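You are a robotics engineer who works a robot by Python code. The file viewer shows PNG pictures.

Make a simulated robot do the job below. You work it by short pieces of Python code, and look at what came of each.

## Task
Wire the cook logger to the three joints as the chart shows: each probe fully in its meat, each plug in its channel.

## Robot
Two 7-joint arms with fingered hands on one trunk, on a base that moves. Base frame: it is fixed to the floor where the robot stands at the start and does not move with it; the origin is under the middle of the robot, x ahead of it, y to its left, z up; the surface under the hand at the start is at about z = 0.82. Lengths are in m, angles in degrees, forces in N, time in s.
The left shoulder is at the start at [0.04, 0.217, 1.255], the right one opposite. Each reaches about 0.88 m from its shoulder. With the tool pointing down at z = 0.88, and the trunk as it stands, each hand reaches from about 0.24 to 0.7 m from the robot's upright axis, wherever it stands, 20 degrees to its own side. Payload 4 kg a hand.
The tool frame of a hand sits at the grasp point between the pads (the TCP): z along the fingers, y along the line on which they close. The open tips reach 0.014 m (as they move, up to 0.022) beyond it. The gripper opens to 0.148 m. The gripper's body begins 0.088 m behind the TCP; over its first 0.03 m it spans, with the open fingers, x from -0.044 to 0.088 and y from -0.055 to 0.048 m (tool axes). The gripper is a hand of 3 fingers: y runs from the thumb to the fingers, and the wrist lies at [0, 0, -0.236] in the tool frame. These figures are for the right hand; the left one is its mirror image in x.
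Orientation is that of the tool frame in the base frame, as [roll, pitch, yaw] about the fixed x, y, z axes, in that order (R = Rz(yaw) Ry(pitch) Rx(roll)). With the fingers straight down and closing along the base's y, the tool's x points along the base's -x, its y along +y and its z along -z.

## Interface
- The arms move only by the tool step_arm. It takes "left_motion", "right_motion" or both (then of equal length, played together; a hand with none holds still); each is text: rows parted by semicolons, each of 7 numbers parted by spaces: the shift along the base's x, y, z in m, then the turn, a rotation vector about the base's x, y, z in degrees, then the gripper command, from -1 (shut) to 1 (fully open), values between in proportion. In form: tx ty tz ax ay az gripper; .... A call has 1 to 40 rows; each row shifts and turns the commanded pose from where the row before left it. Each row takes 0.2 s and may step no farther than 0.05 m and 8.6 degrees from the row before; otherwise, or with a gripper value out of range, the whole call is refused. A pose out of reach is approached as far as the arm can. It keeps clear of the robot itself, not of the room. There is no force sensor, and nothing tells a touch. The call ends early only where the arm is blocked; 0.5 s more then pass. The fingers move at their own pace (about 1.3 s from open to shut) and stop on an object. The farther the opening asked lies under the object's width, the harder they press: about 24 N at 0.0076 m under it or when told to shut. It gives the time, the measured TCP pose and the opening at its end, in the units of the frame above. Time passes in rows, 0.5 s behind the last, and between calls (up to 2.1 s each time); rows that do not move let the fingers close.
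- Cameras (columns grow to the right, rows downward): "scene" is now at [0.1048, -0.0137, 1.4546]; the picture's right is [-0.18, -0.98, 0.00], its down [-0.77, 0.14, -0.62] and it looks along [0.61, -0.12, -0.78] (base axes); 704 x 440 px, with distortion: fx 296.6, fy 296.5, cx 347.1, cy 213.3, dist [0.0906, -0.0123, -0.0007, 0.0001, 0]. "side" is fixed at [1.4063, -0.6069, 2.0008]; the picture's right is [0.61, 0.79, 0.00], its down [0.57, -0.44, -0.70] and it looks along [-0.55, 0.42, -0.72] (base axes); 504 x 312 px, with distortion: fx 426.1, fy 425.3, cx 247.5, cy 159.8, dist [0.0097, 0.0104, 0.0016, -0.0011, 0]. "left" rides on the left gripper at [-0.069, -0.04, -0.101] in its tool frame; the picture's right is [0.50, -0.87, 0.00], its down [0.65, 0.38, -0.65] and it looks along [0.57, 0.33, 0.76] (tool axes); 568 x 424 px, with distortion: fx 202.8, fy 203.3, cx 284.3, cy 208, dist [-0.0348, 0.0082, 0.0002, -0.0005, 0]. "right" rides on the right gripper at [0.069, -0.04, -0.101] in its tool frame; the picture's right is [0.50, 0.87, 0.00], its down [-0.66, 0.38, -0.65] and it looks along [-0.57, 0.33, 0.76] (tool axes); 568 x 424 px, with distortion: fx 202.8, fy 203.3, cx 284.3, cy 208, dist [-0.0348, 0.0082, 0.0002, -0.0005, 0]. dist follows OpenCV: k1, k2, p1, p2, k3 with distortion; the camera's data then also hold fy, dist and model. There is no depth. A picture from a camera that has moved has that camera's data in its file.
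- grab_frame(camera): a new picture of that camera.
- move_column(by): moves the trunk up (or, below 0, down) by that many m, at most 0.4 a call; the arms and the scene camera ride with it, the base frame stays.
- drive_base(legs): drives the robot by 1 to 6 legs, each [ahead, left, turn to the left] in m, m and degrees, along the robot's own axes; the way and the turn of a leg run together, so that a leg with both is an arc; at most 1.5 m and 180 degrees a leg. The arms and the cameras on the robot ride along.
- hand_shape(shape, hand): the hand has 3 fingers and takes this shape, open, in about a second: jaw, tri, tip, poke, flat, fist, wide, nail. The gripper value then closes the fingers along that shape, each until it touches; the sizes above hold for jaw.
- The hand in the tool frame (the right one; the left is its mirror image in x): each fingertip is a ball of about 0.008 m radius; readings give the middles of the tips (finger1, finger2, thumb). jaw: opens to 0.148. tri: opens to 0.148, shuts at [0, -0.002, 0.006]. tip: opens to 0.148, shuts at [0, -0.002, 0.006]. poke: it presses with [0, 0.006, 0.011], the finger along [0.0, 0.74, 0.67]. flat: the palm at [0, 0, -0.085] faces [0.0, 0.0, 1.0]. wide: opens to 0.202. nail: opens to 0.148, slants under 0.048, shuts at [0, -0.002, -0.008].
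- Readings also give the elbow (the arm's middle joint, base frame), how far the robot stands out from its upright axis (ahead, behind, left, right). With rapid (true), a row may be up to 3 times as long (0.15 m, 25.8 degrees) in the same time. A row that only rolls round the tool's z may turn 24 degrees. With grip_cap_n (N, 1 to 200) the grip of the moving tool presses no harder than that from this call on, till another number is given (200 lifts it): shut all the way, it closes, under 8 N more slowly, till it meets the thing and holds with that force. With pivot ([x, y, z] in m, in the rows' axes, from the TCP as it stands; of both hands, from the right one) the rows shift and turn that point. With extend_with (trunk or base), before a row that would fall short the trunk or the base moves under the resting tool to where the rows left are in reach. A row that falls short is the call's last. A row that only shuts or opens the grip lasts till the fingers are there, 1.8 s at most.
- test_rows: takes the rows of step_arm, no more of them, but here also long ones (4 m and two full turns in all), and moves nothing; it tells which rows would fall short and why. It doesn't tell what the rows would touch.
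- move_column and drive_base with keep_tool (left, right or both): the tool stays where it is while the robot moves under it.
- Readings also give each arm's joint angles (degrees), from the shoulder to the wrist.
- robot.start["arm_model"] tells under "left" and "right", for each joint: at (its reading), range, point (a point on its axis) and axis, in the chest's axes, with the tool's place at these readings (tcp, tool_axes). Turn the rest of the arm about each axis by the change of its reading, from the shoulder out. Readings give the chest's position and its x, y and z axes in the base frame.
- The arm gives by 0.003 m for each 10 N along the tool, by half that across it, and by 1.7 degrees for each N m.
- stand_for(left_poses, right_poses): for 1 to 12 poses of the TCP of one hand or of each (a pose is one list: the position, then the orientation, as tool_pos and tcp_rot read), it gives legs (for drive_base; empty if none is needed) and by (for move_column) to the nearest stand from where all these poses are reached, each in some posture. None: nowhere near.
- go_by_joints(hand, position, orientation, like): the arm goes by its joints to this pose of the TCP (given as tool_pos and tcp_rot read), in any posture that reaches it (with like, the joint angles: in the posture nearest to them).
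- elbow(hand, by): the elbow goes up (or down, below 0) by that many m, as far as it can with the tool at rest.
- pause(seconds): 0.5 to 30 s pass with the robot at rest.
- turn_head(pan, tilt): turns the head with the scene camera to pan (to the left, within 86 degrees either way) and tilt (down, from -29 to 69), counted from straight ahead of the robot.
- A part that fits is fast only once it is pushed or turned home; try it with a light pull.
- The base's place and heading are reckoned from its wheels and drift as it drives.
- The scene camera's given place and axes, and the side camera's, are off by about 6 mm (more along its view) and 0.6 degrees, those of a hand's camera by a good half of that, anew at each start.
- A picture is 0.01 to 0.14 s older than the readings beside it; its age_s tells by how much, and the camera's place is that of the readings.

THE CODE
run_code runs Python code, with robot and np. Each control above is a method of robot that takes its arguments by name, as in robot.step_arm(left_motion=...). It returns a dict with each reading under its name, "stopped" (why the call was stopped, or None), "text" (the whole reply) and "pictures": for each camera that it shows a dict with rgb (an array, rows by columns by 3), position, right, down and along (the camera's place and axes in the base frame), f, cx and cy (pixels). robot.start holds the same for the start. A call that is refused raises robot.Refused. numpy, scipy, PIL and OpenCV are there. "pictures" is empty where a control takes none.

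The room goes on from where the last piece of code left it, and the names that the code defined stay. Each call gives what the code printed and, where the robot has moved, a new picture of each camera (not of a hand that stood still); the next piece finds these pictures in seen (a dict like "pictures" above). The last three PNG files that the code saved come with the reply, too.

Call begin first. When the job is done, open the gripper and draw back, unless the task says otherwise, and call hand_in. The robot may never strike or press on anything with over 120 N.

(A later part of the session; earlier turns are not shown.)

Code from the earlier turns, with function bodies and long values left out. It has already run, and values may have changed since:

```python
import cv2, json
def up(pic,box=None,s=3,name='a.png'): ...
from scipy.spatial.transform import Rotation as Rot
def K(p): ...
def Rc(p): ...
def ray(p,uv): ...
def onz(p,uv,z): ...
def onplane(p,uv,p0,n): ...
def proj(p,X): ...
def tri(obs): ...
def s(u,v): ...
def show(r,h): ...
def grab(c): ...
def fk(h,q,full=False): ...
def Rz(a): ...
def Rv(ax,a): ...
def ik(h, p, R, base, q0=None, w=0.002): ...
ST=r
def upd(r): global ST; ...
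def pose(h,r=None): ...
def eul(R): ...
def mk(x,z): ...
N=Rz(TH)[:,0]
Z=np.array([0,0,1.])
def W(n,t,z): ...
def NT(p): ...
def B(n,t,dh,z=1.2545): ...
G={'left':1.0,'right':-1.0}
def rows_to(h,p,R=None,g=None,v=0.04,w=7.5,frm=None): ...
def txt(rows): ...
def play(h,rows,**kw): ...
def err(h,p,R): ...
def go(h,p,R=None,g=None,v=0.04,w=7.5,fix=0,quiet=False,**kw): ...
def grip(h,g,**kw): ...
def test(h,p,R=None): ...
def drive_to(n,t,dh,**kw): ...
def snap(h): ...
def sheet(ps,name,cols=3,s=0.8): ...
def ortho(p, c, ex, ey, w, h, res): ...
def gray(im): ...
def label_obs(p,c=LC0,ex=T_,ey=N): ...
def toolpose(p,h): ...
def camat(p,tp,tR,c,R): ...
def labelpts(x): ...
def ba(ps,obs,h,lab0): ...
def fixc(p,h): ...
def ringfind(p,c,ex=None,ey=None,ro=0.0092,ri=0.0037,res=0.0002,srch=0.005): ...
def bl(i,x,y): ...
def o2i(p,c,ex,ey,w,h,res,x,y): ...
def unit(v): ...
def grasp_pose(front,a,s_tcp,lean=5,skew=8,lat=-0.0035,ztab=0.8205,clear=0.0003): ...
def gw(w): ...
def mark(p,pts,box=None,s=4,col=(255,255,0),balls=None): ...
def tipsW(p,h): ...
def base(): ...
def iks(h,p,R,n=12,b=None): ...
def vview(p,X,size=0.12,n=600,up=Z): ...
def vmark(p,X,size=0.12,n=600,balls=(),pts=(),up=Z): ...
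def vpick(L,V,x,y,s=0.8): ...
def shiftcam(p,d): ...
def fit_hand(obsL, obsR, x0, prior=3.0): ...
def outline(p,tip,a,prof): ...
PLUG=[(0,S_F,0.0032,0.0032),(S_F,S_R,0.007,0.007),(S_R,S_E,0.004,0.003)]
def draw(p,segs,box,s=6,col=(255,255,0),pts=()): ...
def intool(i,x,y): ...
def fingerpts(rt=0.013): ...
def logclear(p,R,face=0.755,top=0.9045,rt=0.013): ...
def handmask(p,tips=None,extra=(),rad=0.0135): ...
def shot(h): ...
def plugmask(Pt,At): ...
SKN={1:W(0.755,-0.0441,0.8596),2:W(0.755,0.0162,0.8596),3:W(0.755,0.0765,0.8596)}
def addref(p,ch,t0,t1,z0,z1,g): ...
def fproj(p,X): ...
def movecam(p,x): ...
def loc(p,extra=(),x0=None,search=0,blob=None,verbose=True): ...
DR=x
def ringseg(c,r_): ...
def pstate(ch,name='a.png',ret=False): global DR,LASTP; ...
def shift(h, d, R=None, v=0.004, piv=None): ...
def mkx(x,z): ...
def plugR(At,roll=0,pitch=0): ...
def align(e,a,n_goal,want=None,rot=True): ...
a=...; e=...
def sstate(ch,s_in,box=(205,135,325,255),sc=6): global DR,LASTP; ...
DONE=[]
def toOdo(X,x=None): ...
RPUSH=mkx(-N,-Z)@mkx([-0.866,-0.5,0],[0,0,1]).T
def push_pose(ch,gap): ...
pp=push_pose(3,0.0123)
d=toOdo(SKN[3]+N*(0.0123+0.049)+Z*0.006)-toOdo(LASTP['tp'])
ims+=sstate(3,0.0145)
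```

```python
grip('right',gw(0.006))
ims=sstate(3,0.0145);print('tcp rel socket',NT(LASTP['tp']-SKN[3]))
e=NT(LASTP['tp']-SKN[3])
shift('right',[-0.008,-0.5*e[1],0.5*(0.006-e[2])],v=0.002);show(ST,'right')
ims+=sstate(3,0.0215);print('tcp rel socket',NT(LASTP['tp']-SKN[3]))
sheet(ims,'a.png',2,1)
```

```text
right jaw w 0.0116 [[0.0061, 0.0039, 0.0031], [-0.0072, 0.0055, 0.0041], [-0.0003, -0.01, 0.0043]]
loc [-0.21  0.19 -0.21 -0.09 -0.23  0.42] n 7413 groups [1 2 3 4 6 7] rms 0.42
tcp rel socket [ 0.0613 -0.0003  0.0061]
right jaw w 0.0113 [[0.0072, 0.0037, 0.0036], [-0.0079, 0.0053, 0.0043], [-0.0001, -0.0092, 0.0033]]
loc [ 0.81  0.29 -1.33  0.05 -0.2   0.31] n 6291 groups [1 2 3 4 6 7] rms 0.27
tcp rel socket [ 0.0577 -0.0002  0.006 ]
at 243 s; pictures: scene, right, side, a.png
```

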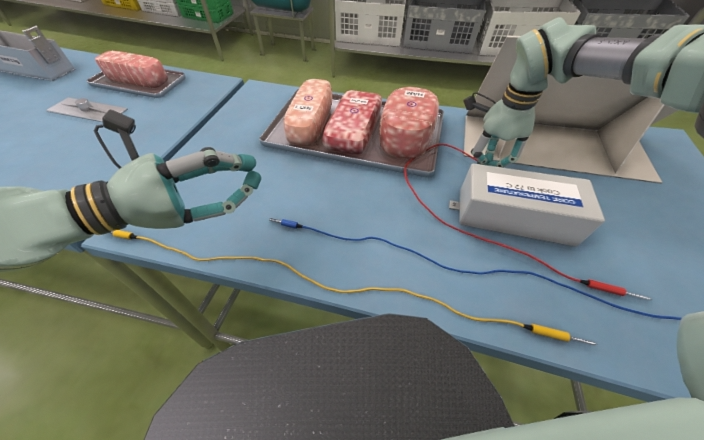

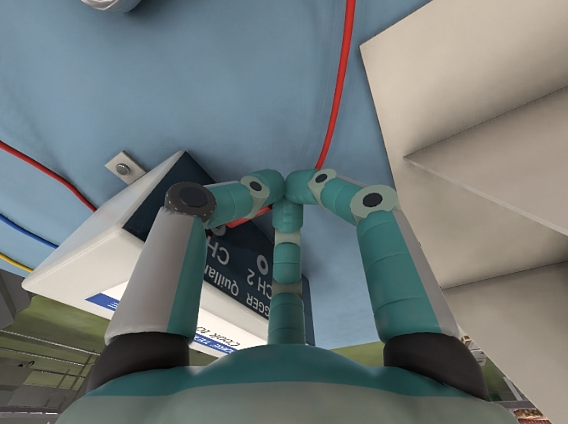

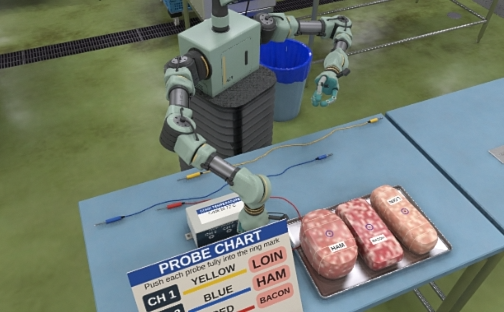

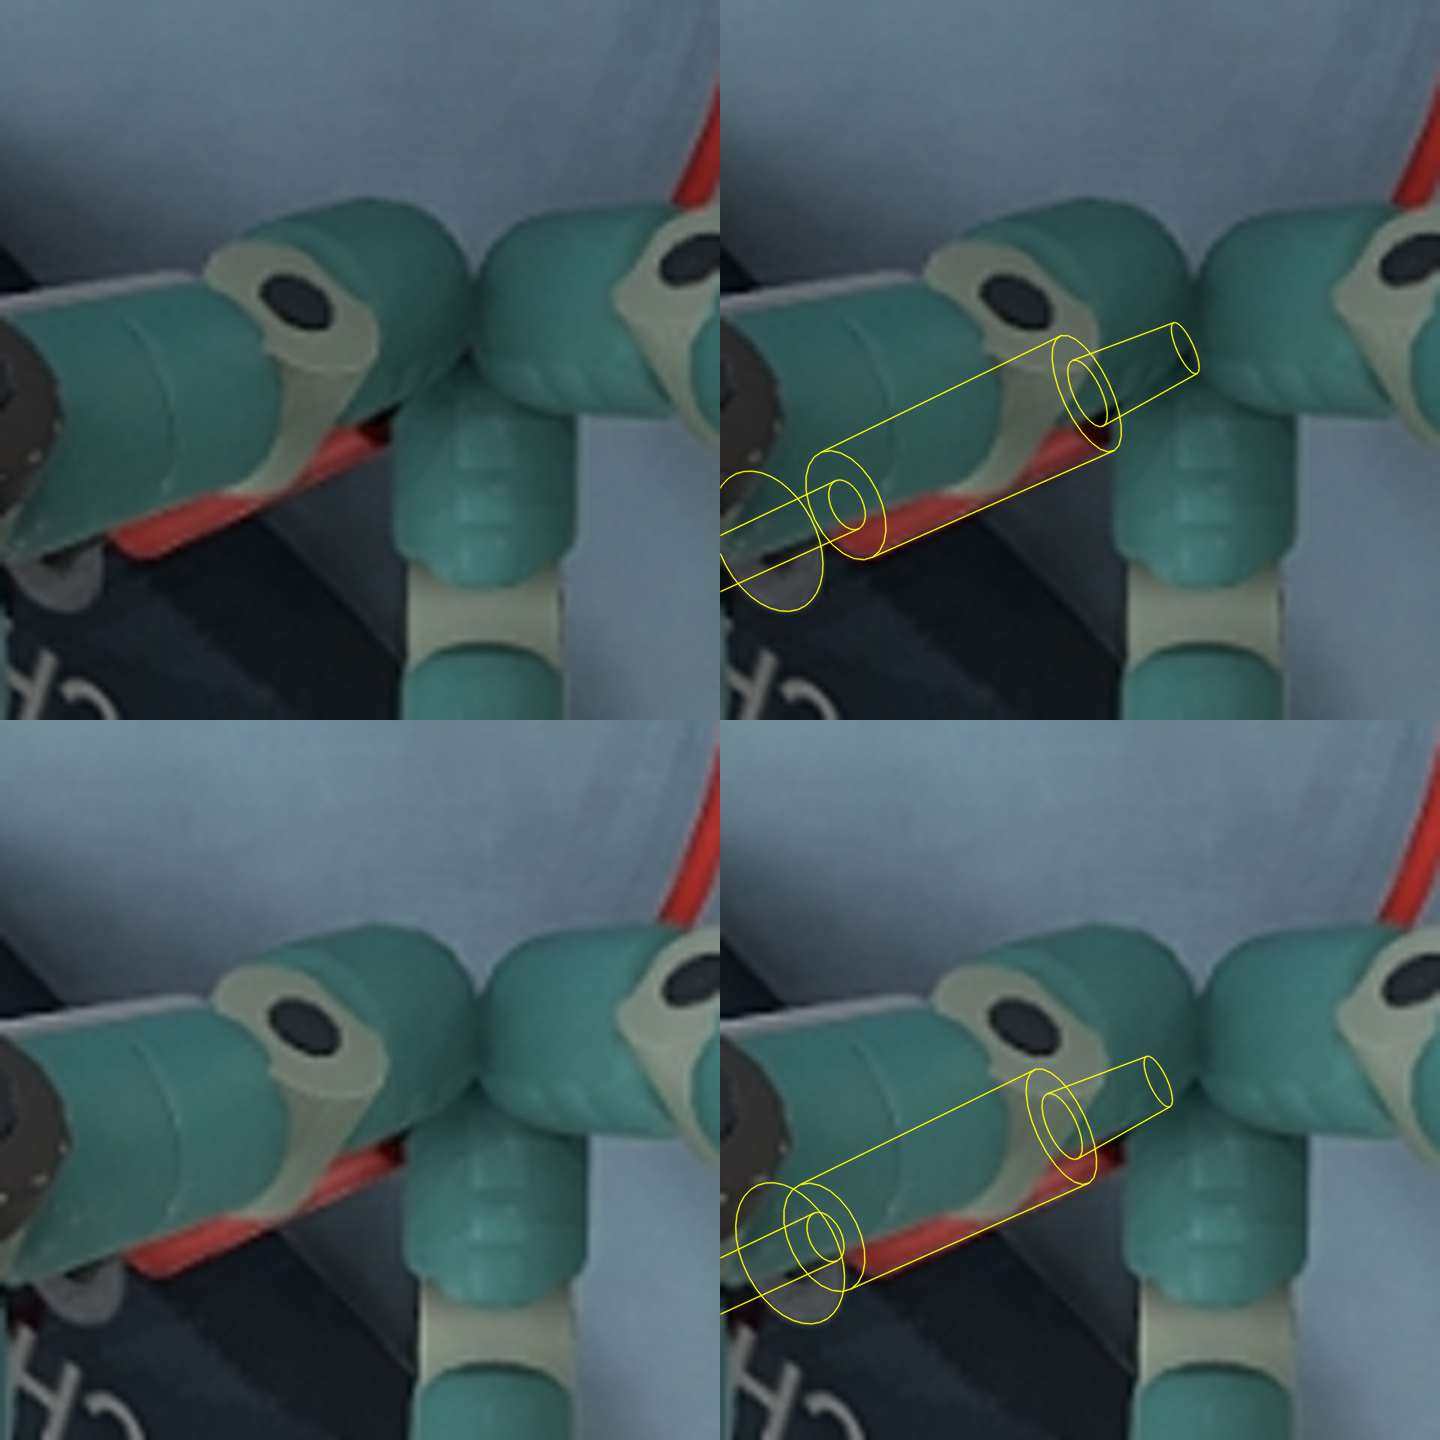

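```python
def rel(ch):
    q=LASTP;print('tcp rel socket',(1000*NT(q['tp']-SKN[ch])).round(1),'rot dev NT',NT(Rot.from_matrix(q['tR']@RPUSH.T).as_rotvec(degrees=True)).round(2),ST['right_fingertips'])
rel(3);print(ST['text'])
g=G['right']
play('right',[np.r_[0,0,0,0,0,0,g]])
ims=sstate(3,0.016);rel(3)
play('right',[np.r_[W(*d),0,0,0,g] for d in [(0,0,0.001),(0,0,0),(0,0.001,-0.001),(0,0,0),(0,-0.001,-0.001),(0,0,0),(0,-0.001,0.001),(0,0,0),(0,0.001,0)]])
ims+=sstate(3,0.016);rel(3)
sheet(ims,'a.png',2,1)
```

```text
tcp rel socket [57.7 -0.2  6. ] rot dev NT [ 0.03 -0.27  0.34] [[0.0072, 0.0037, 0.0036], [-0.0079, 0.0053, 0.0043], [-0.0001, -0.0092, 0.0033]]
clock: 243.0
left_tool_pos: [0.581, 0.3431, 1.0461]
left_tcp_rot: [-94.5, 16.5, -150.8]
left_width: 0.0069
left_shape: jaw
left_fingertips: [[-0.0092, 0.0058, 0.006], [0.0109, 0.0052, 0.006], [0.0001, -0.0106, 0.0066]]
left_joint angles: [68.4, 64.3, -77.0, 130.1, -57.1, 8.4, -65.3]
left_elbow: [0.2681, 0.7535, 1.0681]
right_tool_pos: [0.8056, -0.1307, 0.8676]
right_tcp_rot: [179.9, 0.0, 15.5]
right_width: 0.0113
right_shape: jaw
right_fingertips: [[0.0072, 0.0037, 0.0036], [-0.0079, 0.0053, 0.0043], [-0.0001, -0.0092, 0.0033]]
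right_joint angles: [101.8, 47.0, -119.6, 64.4, -99.7, 89.0, -108.1]
right_elbow: [0.5366, -0.2115, 1.1669]
right joints allow a turn about the tool's z of: [280.0, -60.0]
trunk travel left (down, up): [-0.3, 0.206]
robot x, y, heading: [0.1517, 0.1894, 10.3]
stands out: [0.673, 0.276, 0.6, 0.542]
chest position: [0.1618, 0.1905, 1.1283]
chest axes: [[0.9833, 0.1817, -0.0056], [-0.1817, 0.9834, 0.0008], [0.0057, 0.0002, 1.0]]
head pan, tilt: [-10.1, 50.0]
loc [ 0.77  0.16 -1.38  0.02 -0.16  0.31] n 6237 groups [1 2 3 4 6 7] rms 0.28
tcp rel socket [57.2 -0.2  6.3] rot dev NT [ 0.02 -0.31  0.34] [[0.0072, 0.0037, 0.0036], [-0.0079, 0.0053, 0.0043], [-0.0001, -0.0092, 0.0033]]
loc [-0.99  0.85 -0.27  0.02 -0.2   0.28] n 6250 groups [1 2 3 4 6 7] rms 0.26
tcp rel socket [56.5 -1.   6.4] rot dev NT [ 0.03 -0.31  0.32] [[0.0057, 0.0037, 0.0022], [-0.0079, 0.0053, 0.0043], [-0.0001, -0.0092, 0.0033]]
at 245 s; pictures: scene, side, a.png
```

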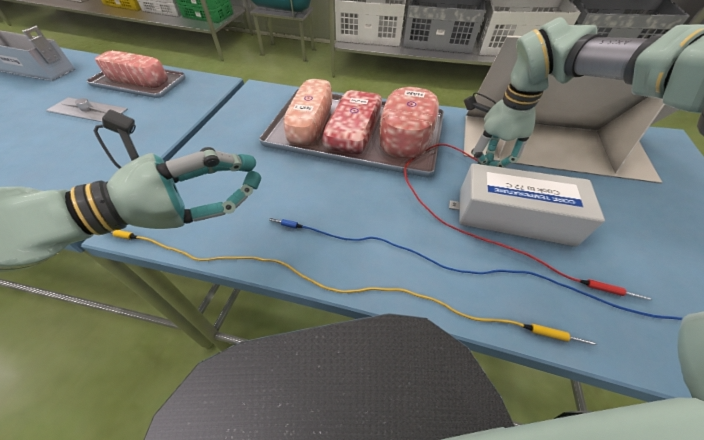

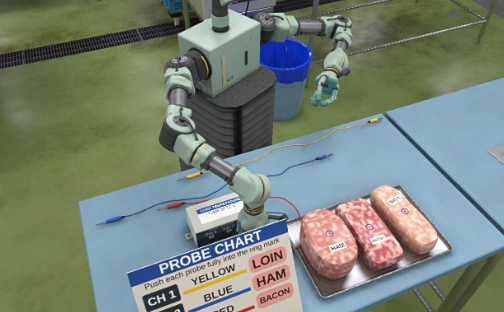

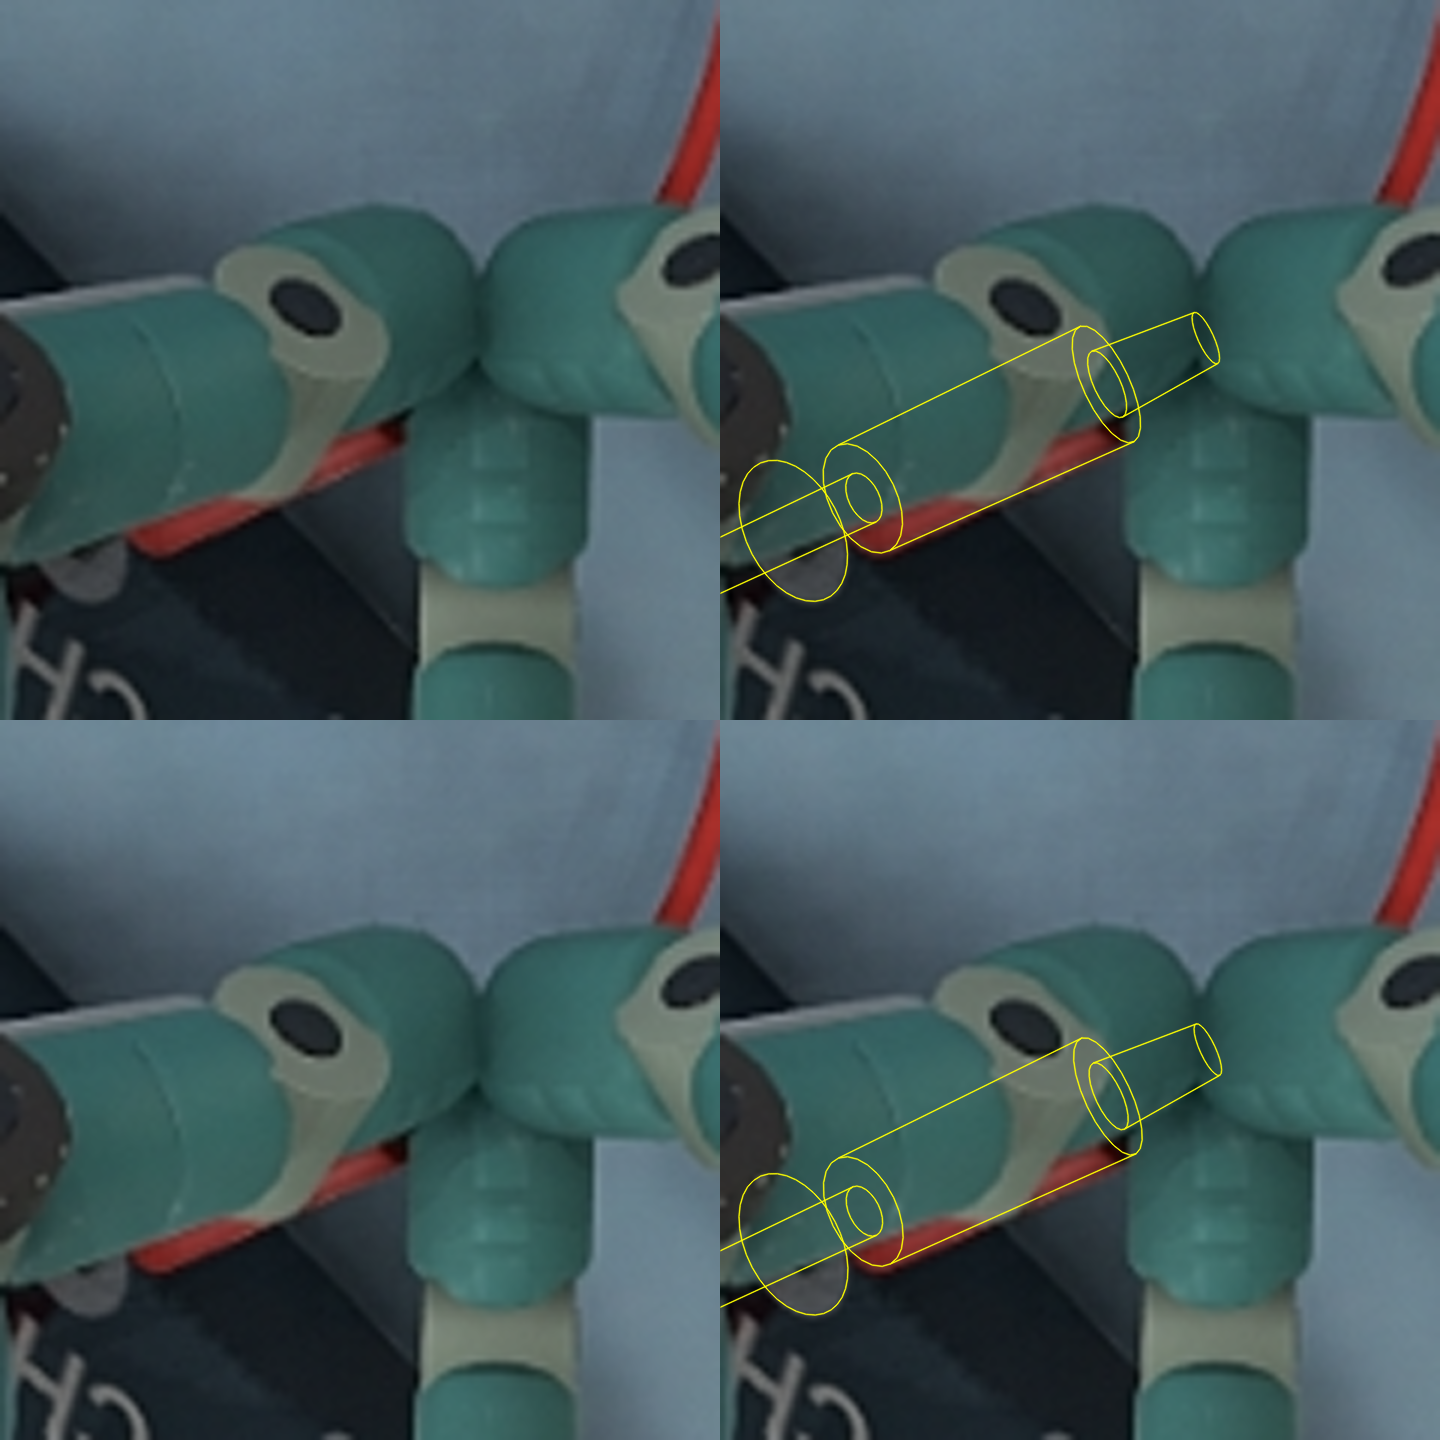

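```python
shift('right',[0.004,0,0],v=0.002)
grip('right',gw(0.03))
ims=sstate(3,0.017);rel(3)
sheet(ims,'a.png',2,1)
```

```text
right jaw w 0.0317 [[0.0242, 0.0149, 0.0075], [-0.0215, 0.0116, 0.0053], [0.0001, -0.0233, 0.0055]]
loc [-0.05  0.74 -0.76  0.01 -0.17  0.3 ] n 5900 groups [1 2 3 4 6 7] rms 0.3
tcp rel socket [57.3 -0.2  6.3] rot dev NT [-0.04  0.06  0.37] [[0.0242, 0.0149, 0.0075], [-0.0215, 0.0116, 0.0053], [0.0001, -0.0233, 0.0055]]
at 248 s; pictures: scene, right, side, a.png
```

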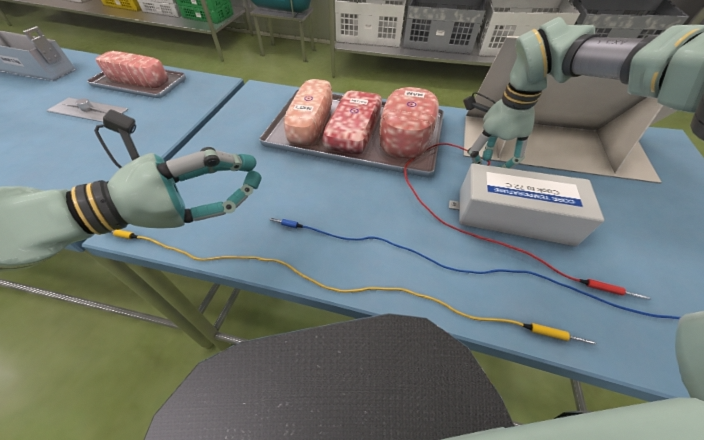

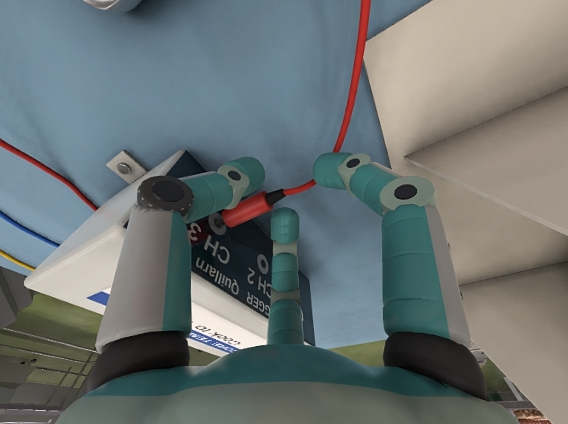

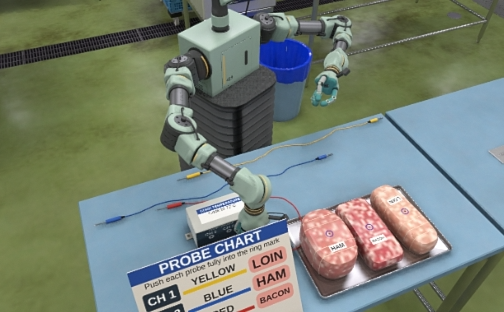

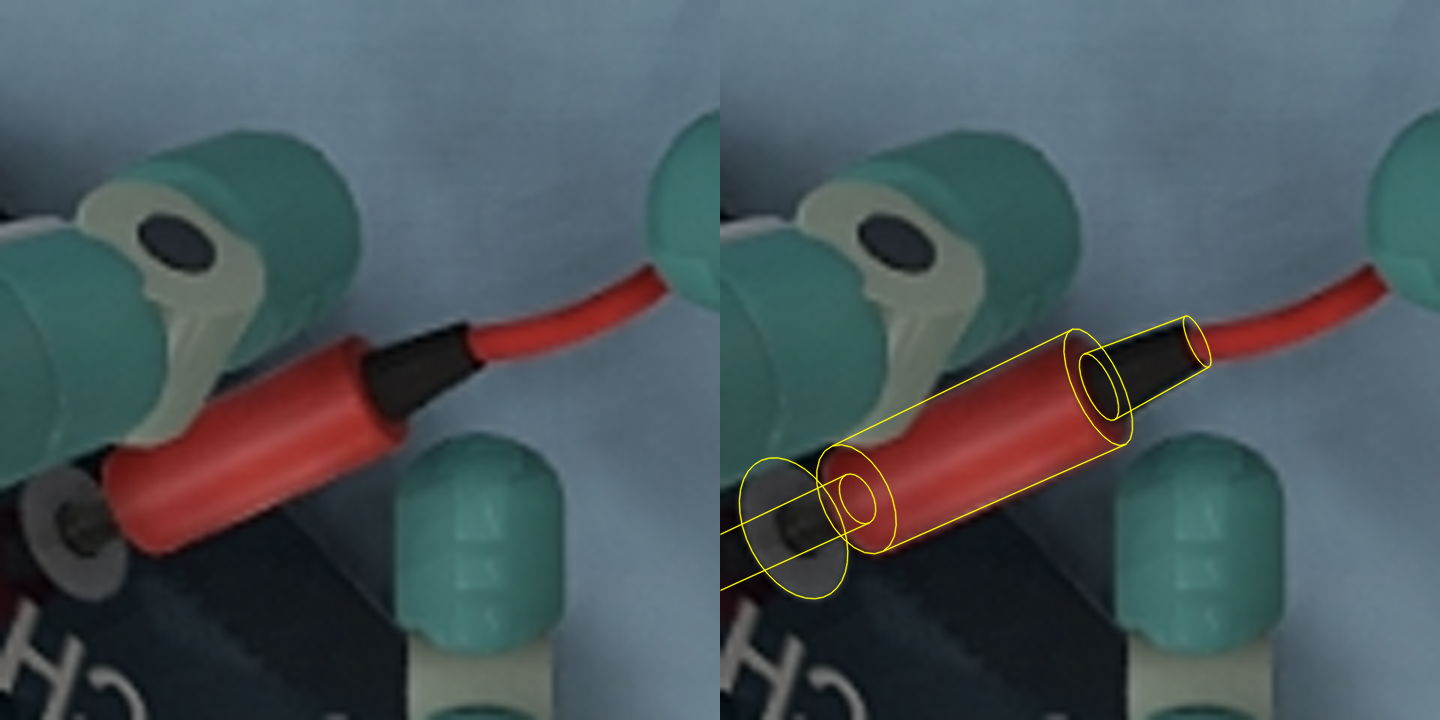

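```python
shift('right',[0.0005,0,-0.001],v=0.002)
grip('right',gw(0.0095))
ims=[sstate(3,0.0172,(205,165,305,245),5)[1]];rel(3);n0=NT(LASTP['tp']-SKN[3])[0]
for k in range(1,5):
    shift('right',[-0.002,0,0],v=0.001)
    ims+=[sstate(3,0.0172,(205,165,305,245),5)[1]];rel(3);lag=NT(LASTP['tp']-SKN[3])[0]-(n0-0.002*k);print('lag',round(lag*1000,1))
    if lag>0.0035:break
sheet(ims,'a.png',3,1)
```

```text
right jaw w 0.0105 [[0.0076, 0.0028, 0.0026], [-0.0086, 0.0068, 0.0032], [0.0002, -0.0105, 0.0039]]
loc [ 0.41  1.16 -0.67 -0.03 -0.25  0.47] n 7332 groups [1 2 3 4 6 7] rms 0.49
tcp rel socket [57.7 -0.4  5.9] rot dev NT [-0.07 -0.04  0.43] [[0.0076, 0.0028, 0.0026], [-0.0086, 0.0068, 0.0032], [0.0002, -0.0105, 0.0039]]
loc [-0.86  0.26 -0.72 -0.08 -0.27  0.37] n 7736 groups [1 2 3 4 6 7] rms 0.59
tcp rel socket [56.9  0.5  6.2] rot dev NT [-0.04 -0.17  0.46] [[0.0077, 0.0043, 0.0049], [-0.0087, 0.0075, 0.0053], [-0.0002, -0.0104, 0.0048]]
lag 1.2
loc [ 0.64  0.62  0.1  -0.01 -0.29  0.37] n 7864 groups [1 2 3 4 6 7] rms 0.67
tcp rel socket [55.2  0.7  6.4] rot dev NT [-0.02 -0.22  0.46] [[0.0095, 0.0049, 0.0052], [-0.0085, 0.0085, 0.0054], [0.0006, -0.0114, 0.0057]]
lag 1.5
loc [ 0.73  1.49 -0.42 -0.04 -0.24  0.32] n 8151 groups [1 2 3 4 6 7] rms 0.7
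tcp rel socket [53.5  0.9  6.8] rot dev NT [-0.01 -0.31  0.44] [[0.011, 0.0058, 0.0061], [-0.0085, 0.0085, 0.0054], [0.0, -0.0102, 0.0058]]
lag 1.9
loc [ 0.66  0.61 -0.66 -0.02 -0.27  0.4 ] n 7673 groups [1 2 3 4 6 7] rms 0.63
tcp rel socket [52.9  0.8  6.8] rot dev NT [ 0.05 -0.45  0.45] [[0.011, 0.0058, 0.0061], [-0.0088, 0.0081, 0.007], [0.0, -0.0102, 0.0058]]
lag 3.2
at 254 s; pictures: scene, right, side, a.png
```

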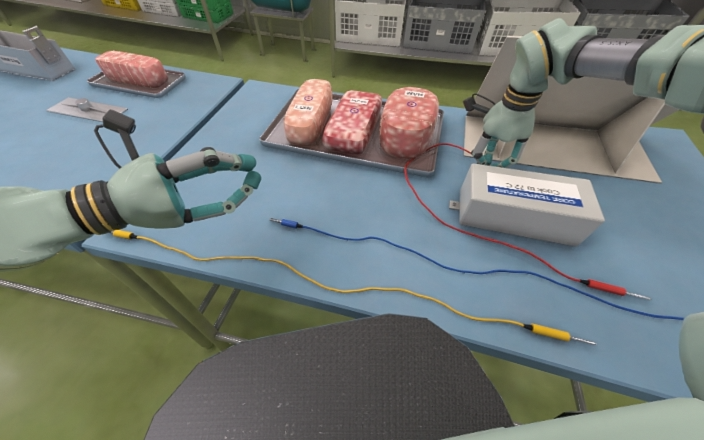

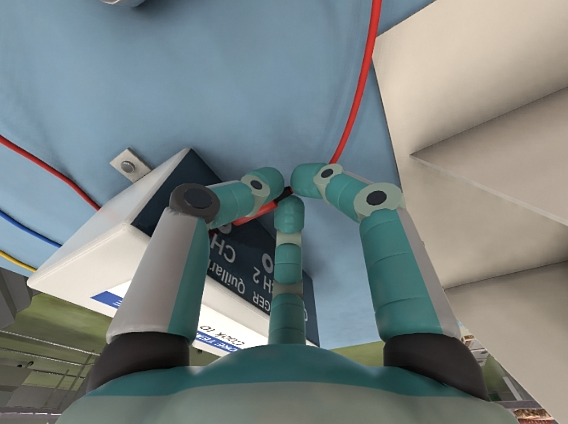

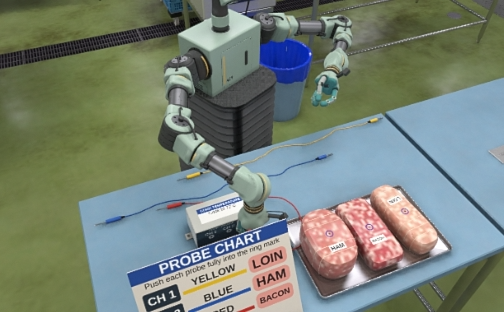

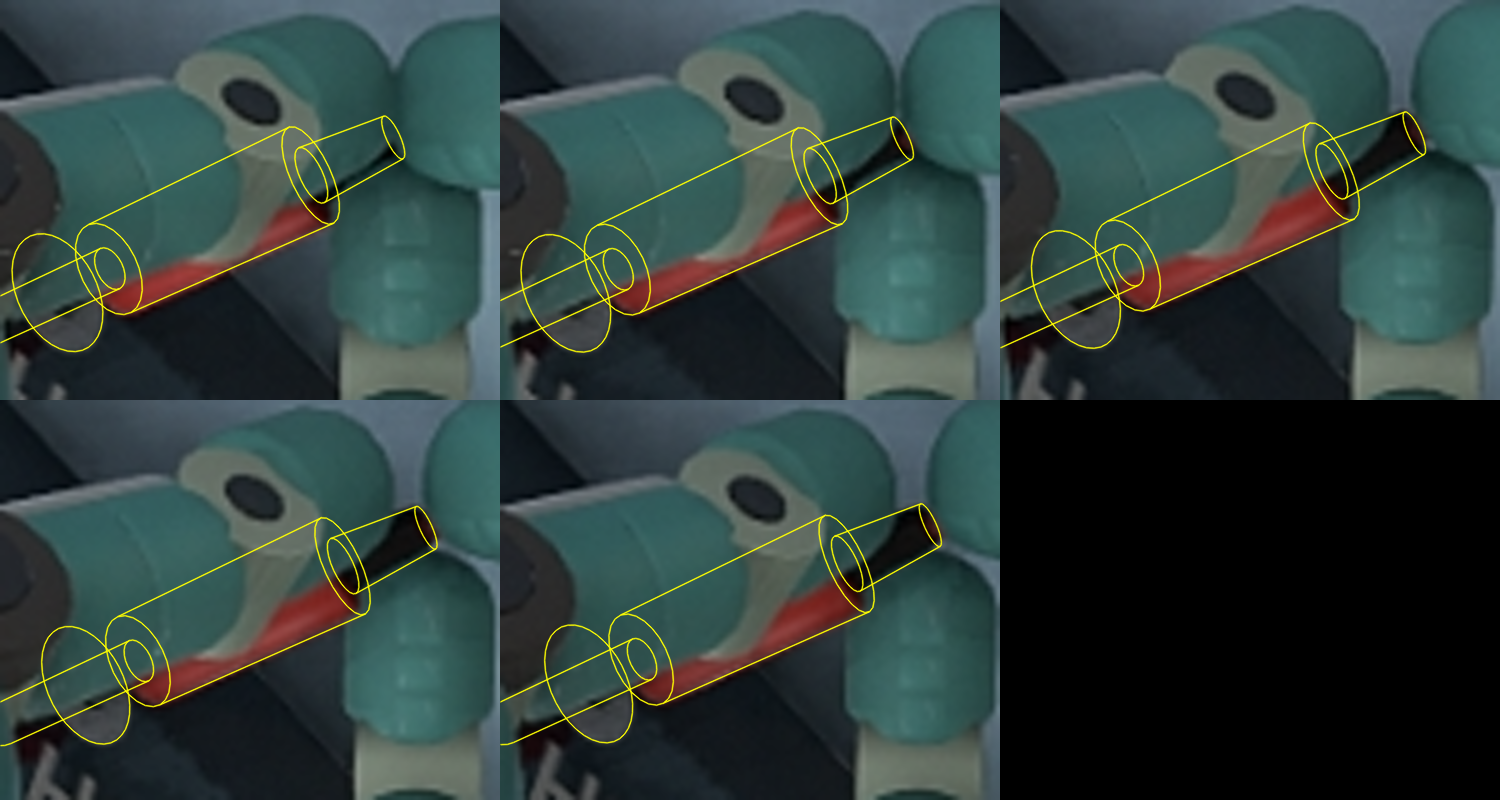

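```python
shift('right',[0.006,-0.0005,-0.0005],v=0.002)
grip('right',-1,grip_cap_n=24)
BX=(205,165,305,245)
ims=[sstate(3,0.0172,BX,5)[1]];rel(3);n0=NT(LASTP['tp']-SKN[3])[0];print(n0)
cmd=0.0557
for k,st in enumerate([0.004,0.002,0.0015,0.0015]):
    shift('right',[-st,0,0],v=0.001);cmd-=st
    ims+=[sstate(3,0.0172,BX,5)[1]];rel(3);lag=NT(LASTP['tp']-SKN[3])[0]-cmd;print('lag',round(lag*1000,1))
    if lag>0.0055:break
sheet(ims,'a.png',3,1)
```

```text
right jaw w 0.0077 [[0.0063, 0.0019, 0.0027], [-0.0065, 0.007, 0.0042], [0.0002, -0.0083, 0.0043]]
loc [ 1.21  1.75  0.84 -0.   -0.23  0.36] n 7937 groups [1 2 3 4 6 7] rms 0.64
tcp rel socket [55.2  0.4  5.8] rot dev NT [-0.01 -0.1   0.33] [[0.0063, 0.0019, 0.0027], [-0.0065, 0.007, 0.0042], [0.0002, -0.0083, 0.0043]]
0.05523011101366678
loc [ 0.72  0.85 -0.14  0.01 -0.27  0.47] n 8120 groups [1 2 3 4 6 7] rms 0.62
tcp rel socket [54.5  0.4  5.9] rot dev NT [-0.01 -0.4   0.44] [[0.0063, 0.0019, 0.0027], [-0.0065, 0.007, 0.0042], [-0.0005, -0.0063, 0.0033]]
lag 2.8
loc [ 0.29  1.62  0.59  0.31 -0.3   0.01] n 12169 groups [0 1 2 3 4 6 7] rms 0.95
tcp rel socket [53.   0.6  8.5] rot dev NT [ 0.38 -0.52  0.17] [[0.0088, 0.0019, 0.0035], [-0.0041, 0.0082, 0.0036], [0.0002, -0.0058, 0.0036]]
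lag 3.3
loc [ 0.41  1.4   0.67  0.17 -0.3   0.09] n 12350 groups [0 1 2 3 4 6 7] rms 0.95
tcp rel socket [52.3  0.6  8.4] rot dev NT [ 0.25 -0.66  0.26] [[0.0088, 0.0019, 0.0035], [-0.0041, 0.0082, 0.0036], [-0.0003, -0.0053, 0.0045]]
lag 4.1
loc [ 0.88  1.54 -0.27  0.25 -0.34  0.07] n 13075 groups [0 1 2 3 4 6 7] rms 0.94
tcp rel socket [52.2  0.8  8.6] rot dev NT [ 0.29 -0.74  0.23] [[0.0088, 0.0019, 0.0035], [-0.0036, 0.0088, 0.0041], [-0.0003, -0.0053, 0.0045]]
lag 5.5
at 262 s; pictures: scene, right, side, a.png
```

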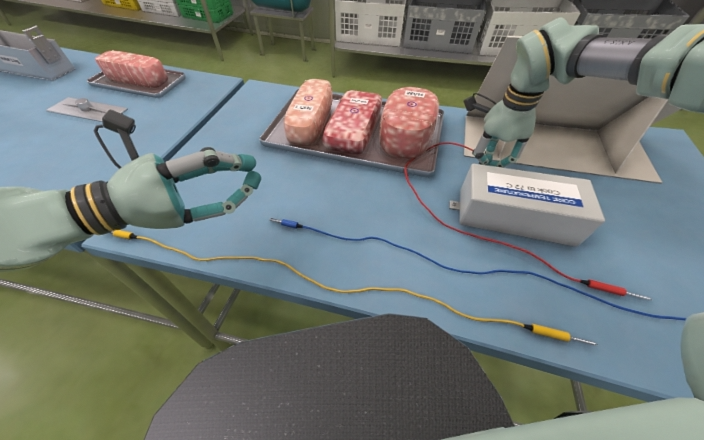

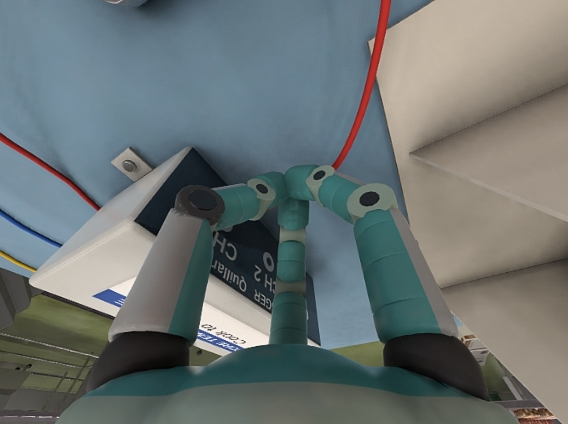

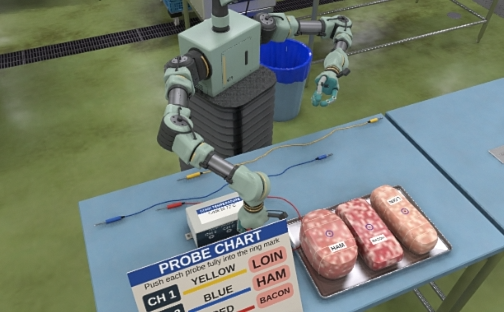

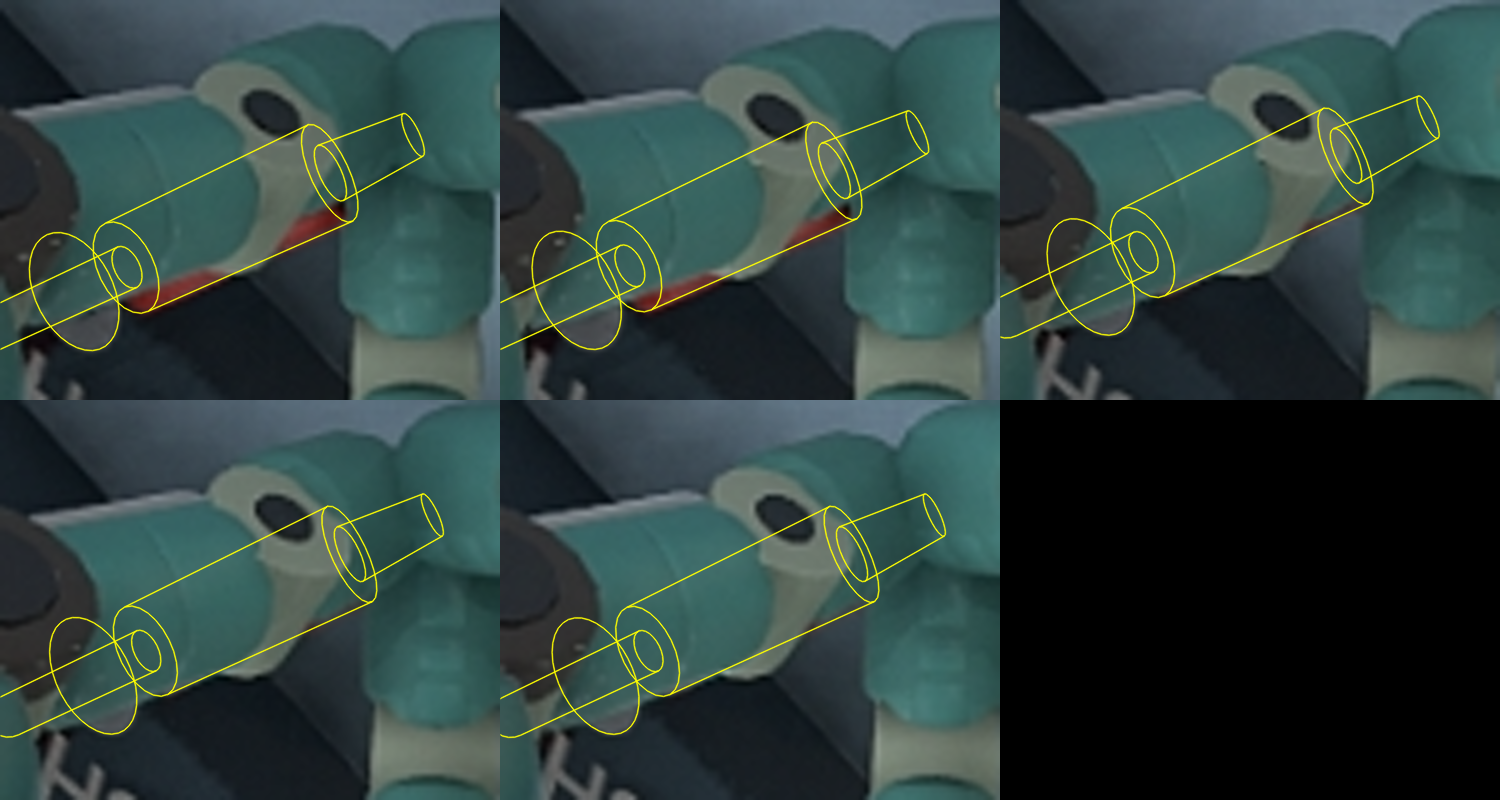

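```python
shift('right',[0.007,0,0],v=0.002)
grip('right',gw(0.034))
shift('right',[0.004,0,0.012],v=0.004)
ims=sstate(3,0.0172);rel(3)
A1=LASTP
go('right',W(0.775,0.06,0.93),Rz(35)@RPUSH,g=gw(0.05),v=0.01)
q=shot('right');A2=movecam(q,DR)
c=SKN[3]+N*0.015
im,V=vmark(A2,c,0.09,720,up=N);ims+=[im,cv2.resize(draw(A2,outline(A2,SKN[3]-N*0.0172,-N,PLUG)+[ringseg(SKN[3],0.0092)],tuple((np.r_[proj(A2,c)-50,proj(A2,c)+50]).astype(int)),7),(720,720))]
sheet(ims,'a.png',2,1)
```

```text
right jaw w 0.0362 [[0.0255, 0.015, 0.0058], [-0.0221, 0.013, 0.0065], [-0.0002, -0.0257, 0.0058]]
loc [-0.1   0.86 -0.88 -0.03 -0.12  0.36] n 8069 groups [1 2 3 4 5 6 7] rms 0.33
tcp rel socket [56.2  0.4 15.7] rot dev NT [-0.06  0.08  0.39] [[0.0219, 0.0123, 0.0061], [-0.0221, 0.013, 0.0065], [-0.0002, -0.0257, 0.0058]]
right at NT [0.7753 0.0613 0.93  ] err mm [-0.3 -1.3  0. ] deg [-0.1 -0.3  0.3] w 0.0492 q [113.1, 52.6, -122.8, 76.6, -101.8, 95.8, -140.3]
at 268 s; pictures: scene, right, side, a.png
```

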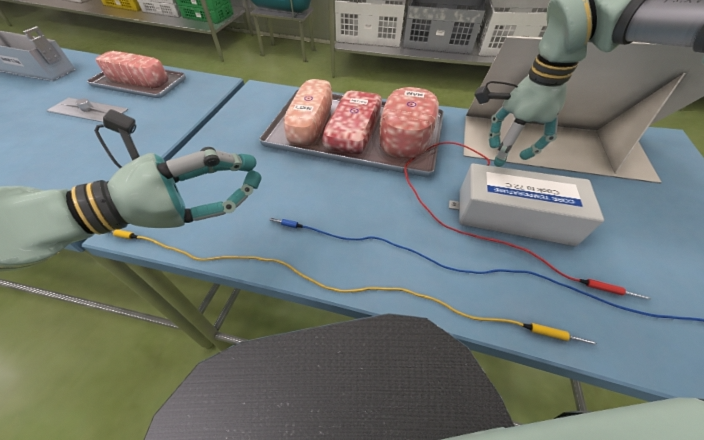

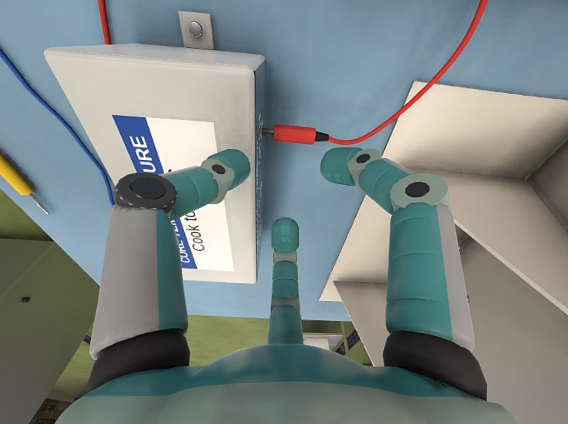

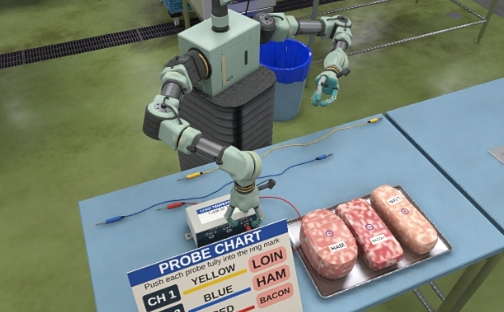

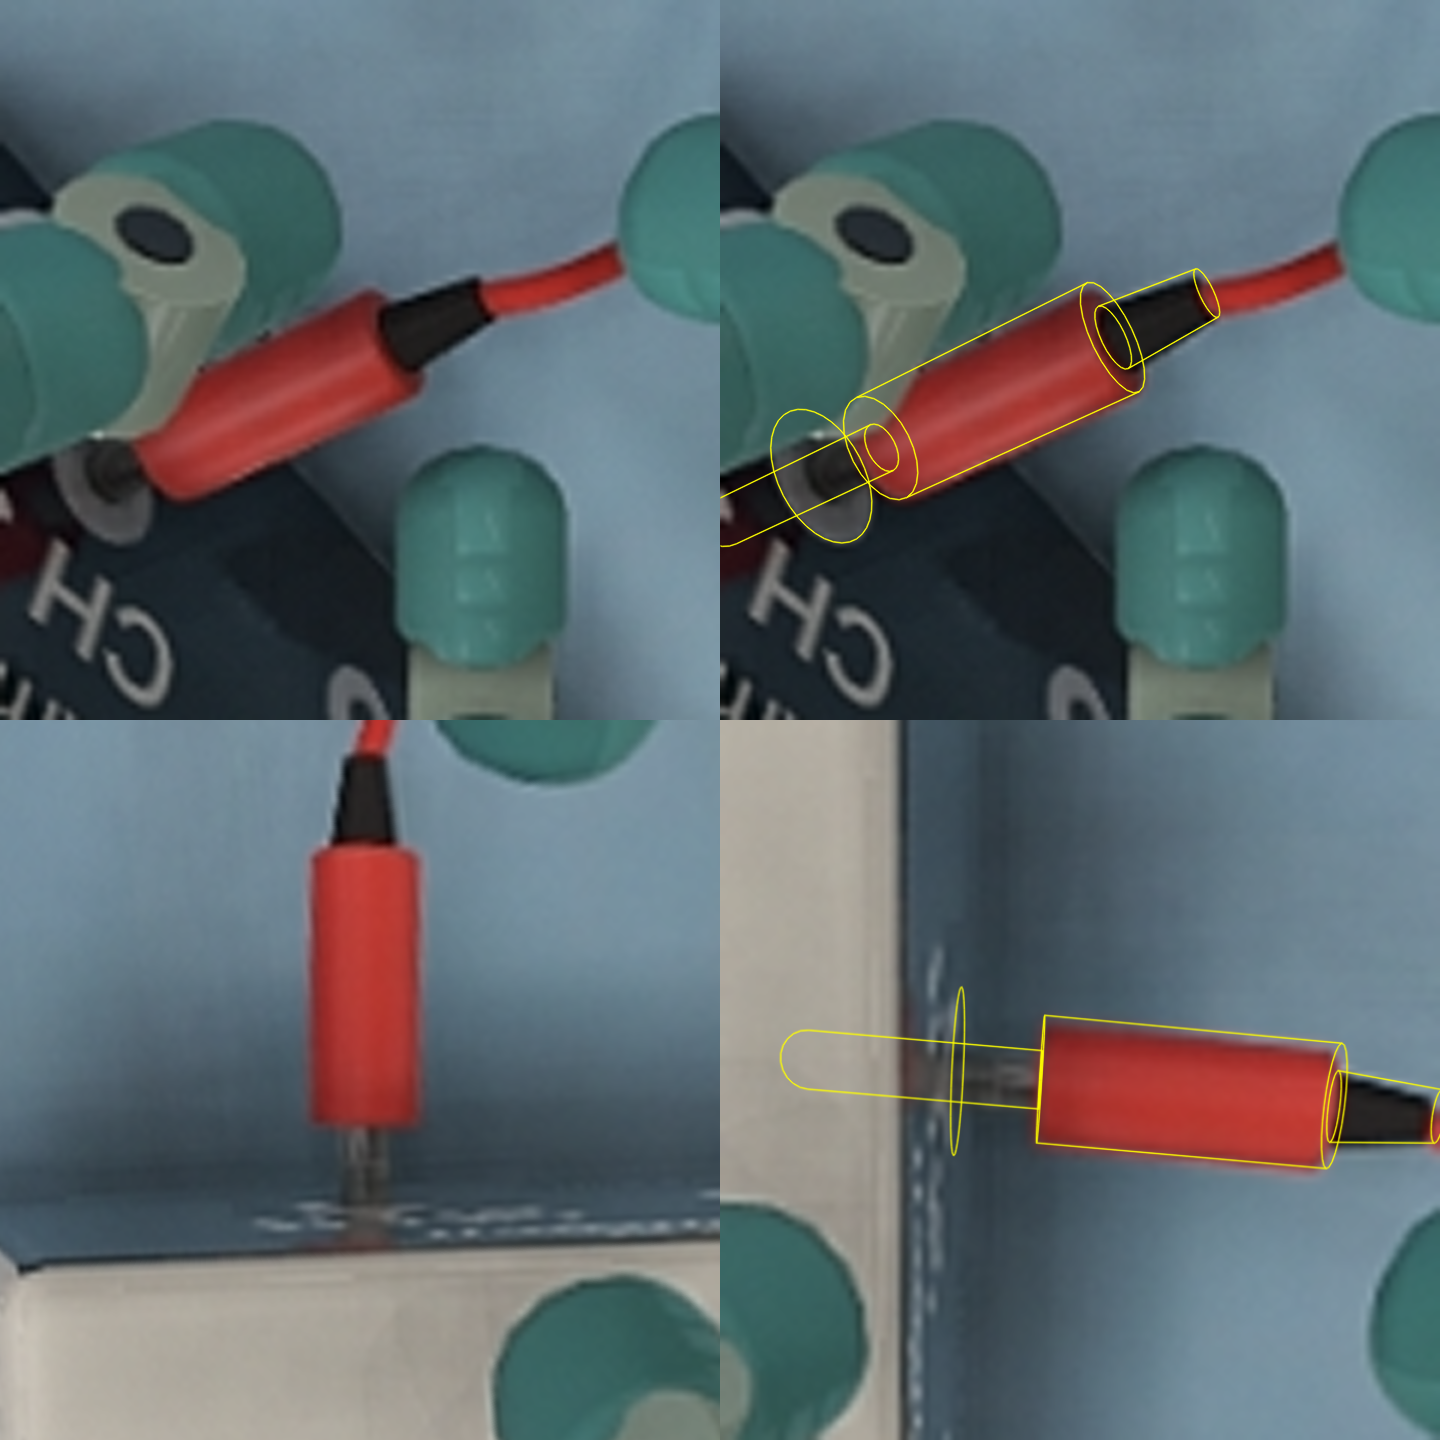

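```python
_hm=handmask
def handmask(p,tips=None,extra=(),rad=0.015): return _hm(p,tips,extra,rad)
def toward(ch,goal,s_in):
    e=NT(LASTP['tp']-SKN[ch]);shift('right',np.array(goal)-e,v=0.004)
go('right',toOdo(SKN[3]+W(0.0585,0,0.025)),RPUSH,g=gw(0.032),v=0.015,w=5)
go('right',toOdo(SKN[3]+W(0.0585,0,0.010)),RPUSH,v=0.008)
sstate(3,0.0172);toward(3,[0.0585,-0.0003,0.0042],0)
ims=[sstate(3,0.0172,BX,5)[1]];rel(3);cmd=NT(LASTP['tp']-SKN[3])
grip('right',gw(0.007))
def step(d,ch=3,s_in=0.0172):
    global cmd
    if np.any(d): shift('right',d,v=0.001)
    cmd=cmd+d;im=sstate(ch,s_in,BX,5)[1];e=NT(LASTP['tp']-SKN[ch]);lag=e-cmd
    print('   pos',(e*1000).round(1),'lag',(lag*1000).round(1),ST['right_fingertips']);return im,lag
im,lag=step(np.zeros(3));ims.append(im)
for k in range(4):
    im,lag=step(np.array([-0.0025,0.6*lag[1],0.6*lag[2]]));ims.append(im)
    if lag[0]>0.0052:break
sheet(ims,'a.png',3,1)
```

```text
right at NT [0.8147 0.0749 0.8851] err mm [-0.7  0.4  0.3] deg [ 0.  -0.1  0. ] w 0.0323 q [103.3, 46.6, -119.1, 63.1, -100.2, 92.1, -110.2]
right at NT [0.815  0.0762 0.8708] err mm [-1.  -0.9 -0.4] deg [ 0.1  0.  -0.1] w 0.0323 q [101.6, 46.6, -118.7, 63.2, -100.2, 90.3, -109.3]
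loc [-1.07  0.39 -0.86  0.08 -0.2   0.32] n 6219 groups [1 2 3 4 5 6 7] rms 0.29
loc [ 0.73  0.77 -0.13 -0.02 -0.1   0.26] n 5612 groups [1 2 3 4 6 7] rms 0.28
tcp rel socket [58.8  0.1  5.1] rot dev NT [ 0.04 -0.07  0.37] [[0.0198, 0.0118, 0.0059], [-0.0196, 0.0122, 0.0057], [-0.0001, -0.0236, 0.0059]]
right jaw w 0.0086 [[0.0052, 0.0016, 0.0035], [-0.0096, 0.0063, 0.0049], [-0.0002, -0.0094, 0.0043]]
loc [ 0.08  1.06 -0.43  0.02 -0.14  0.37] n 5235 groups [1 2 3 4 6 7] rms 0.26
   pos [58.6 -0.3  4.2] lag [-0.2 -0.4 -0.9] [[0.0052, 0.0016, 0.0035], [-0.0096, 0.0063, 0.0049], [-0.0002, -0.0094, 0.0043]]
loc [ 0.34  0.93 -0.24  0.02 -0.09  0.34] n 5525 groups [1 2 3 4 6 7] rms 0.27
   pos [57.8 -0.2  4.5] lag [ 1.5 -0.1 -0.1] [[0.0065, 0.0019, 0.0031], [-0.0093, 0.0064, 0.0046], [-0.0006, -0.0101, 0.0052]]
loc [-0.08  1.45 -0.21 -0.05 -0.37  0.35] n 7004 groups [1 2 3 4 6 7] rms 0.6
   pos [55.1 -0.2  5.8] lag [1.3 0.  1.3] [[0.0084, 0.0027, 0.0048], [-0.0086, 0.0081, 0.0055], [0.0002, -0.0095, 0.0057]]
loc [-0.28  0.72 -0.91 -0.07 -0.27  0.33] n 6911 groups [1 2 3 4 6 7] rms 0.57
   pos [54.1  0.3  6.4] lag [2.8 0.4 1.2] [[0.0087, 0.0038, 0.0046], [-0.0086, 0.0081, 0.0055], [0.0002, -0.0095, 0.0057]]
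loc [ 0.88  0.82 -1.35  0.03 -0.22  0.45] n 6791 groups [1 2 3 4 6 7] rms 0.54
   pos [52.9  0.   6.4] lag [ 4.1 -0.1  0.4] [[0.0105, 0.0036, 0.0057], [-0.0086, 0.0081, 0.0055], [0.0002, -0.0095, 0.0057]]
at 277 s; pictures: scene, right, side, a.png
```

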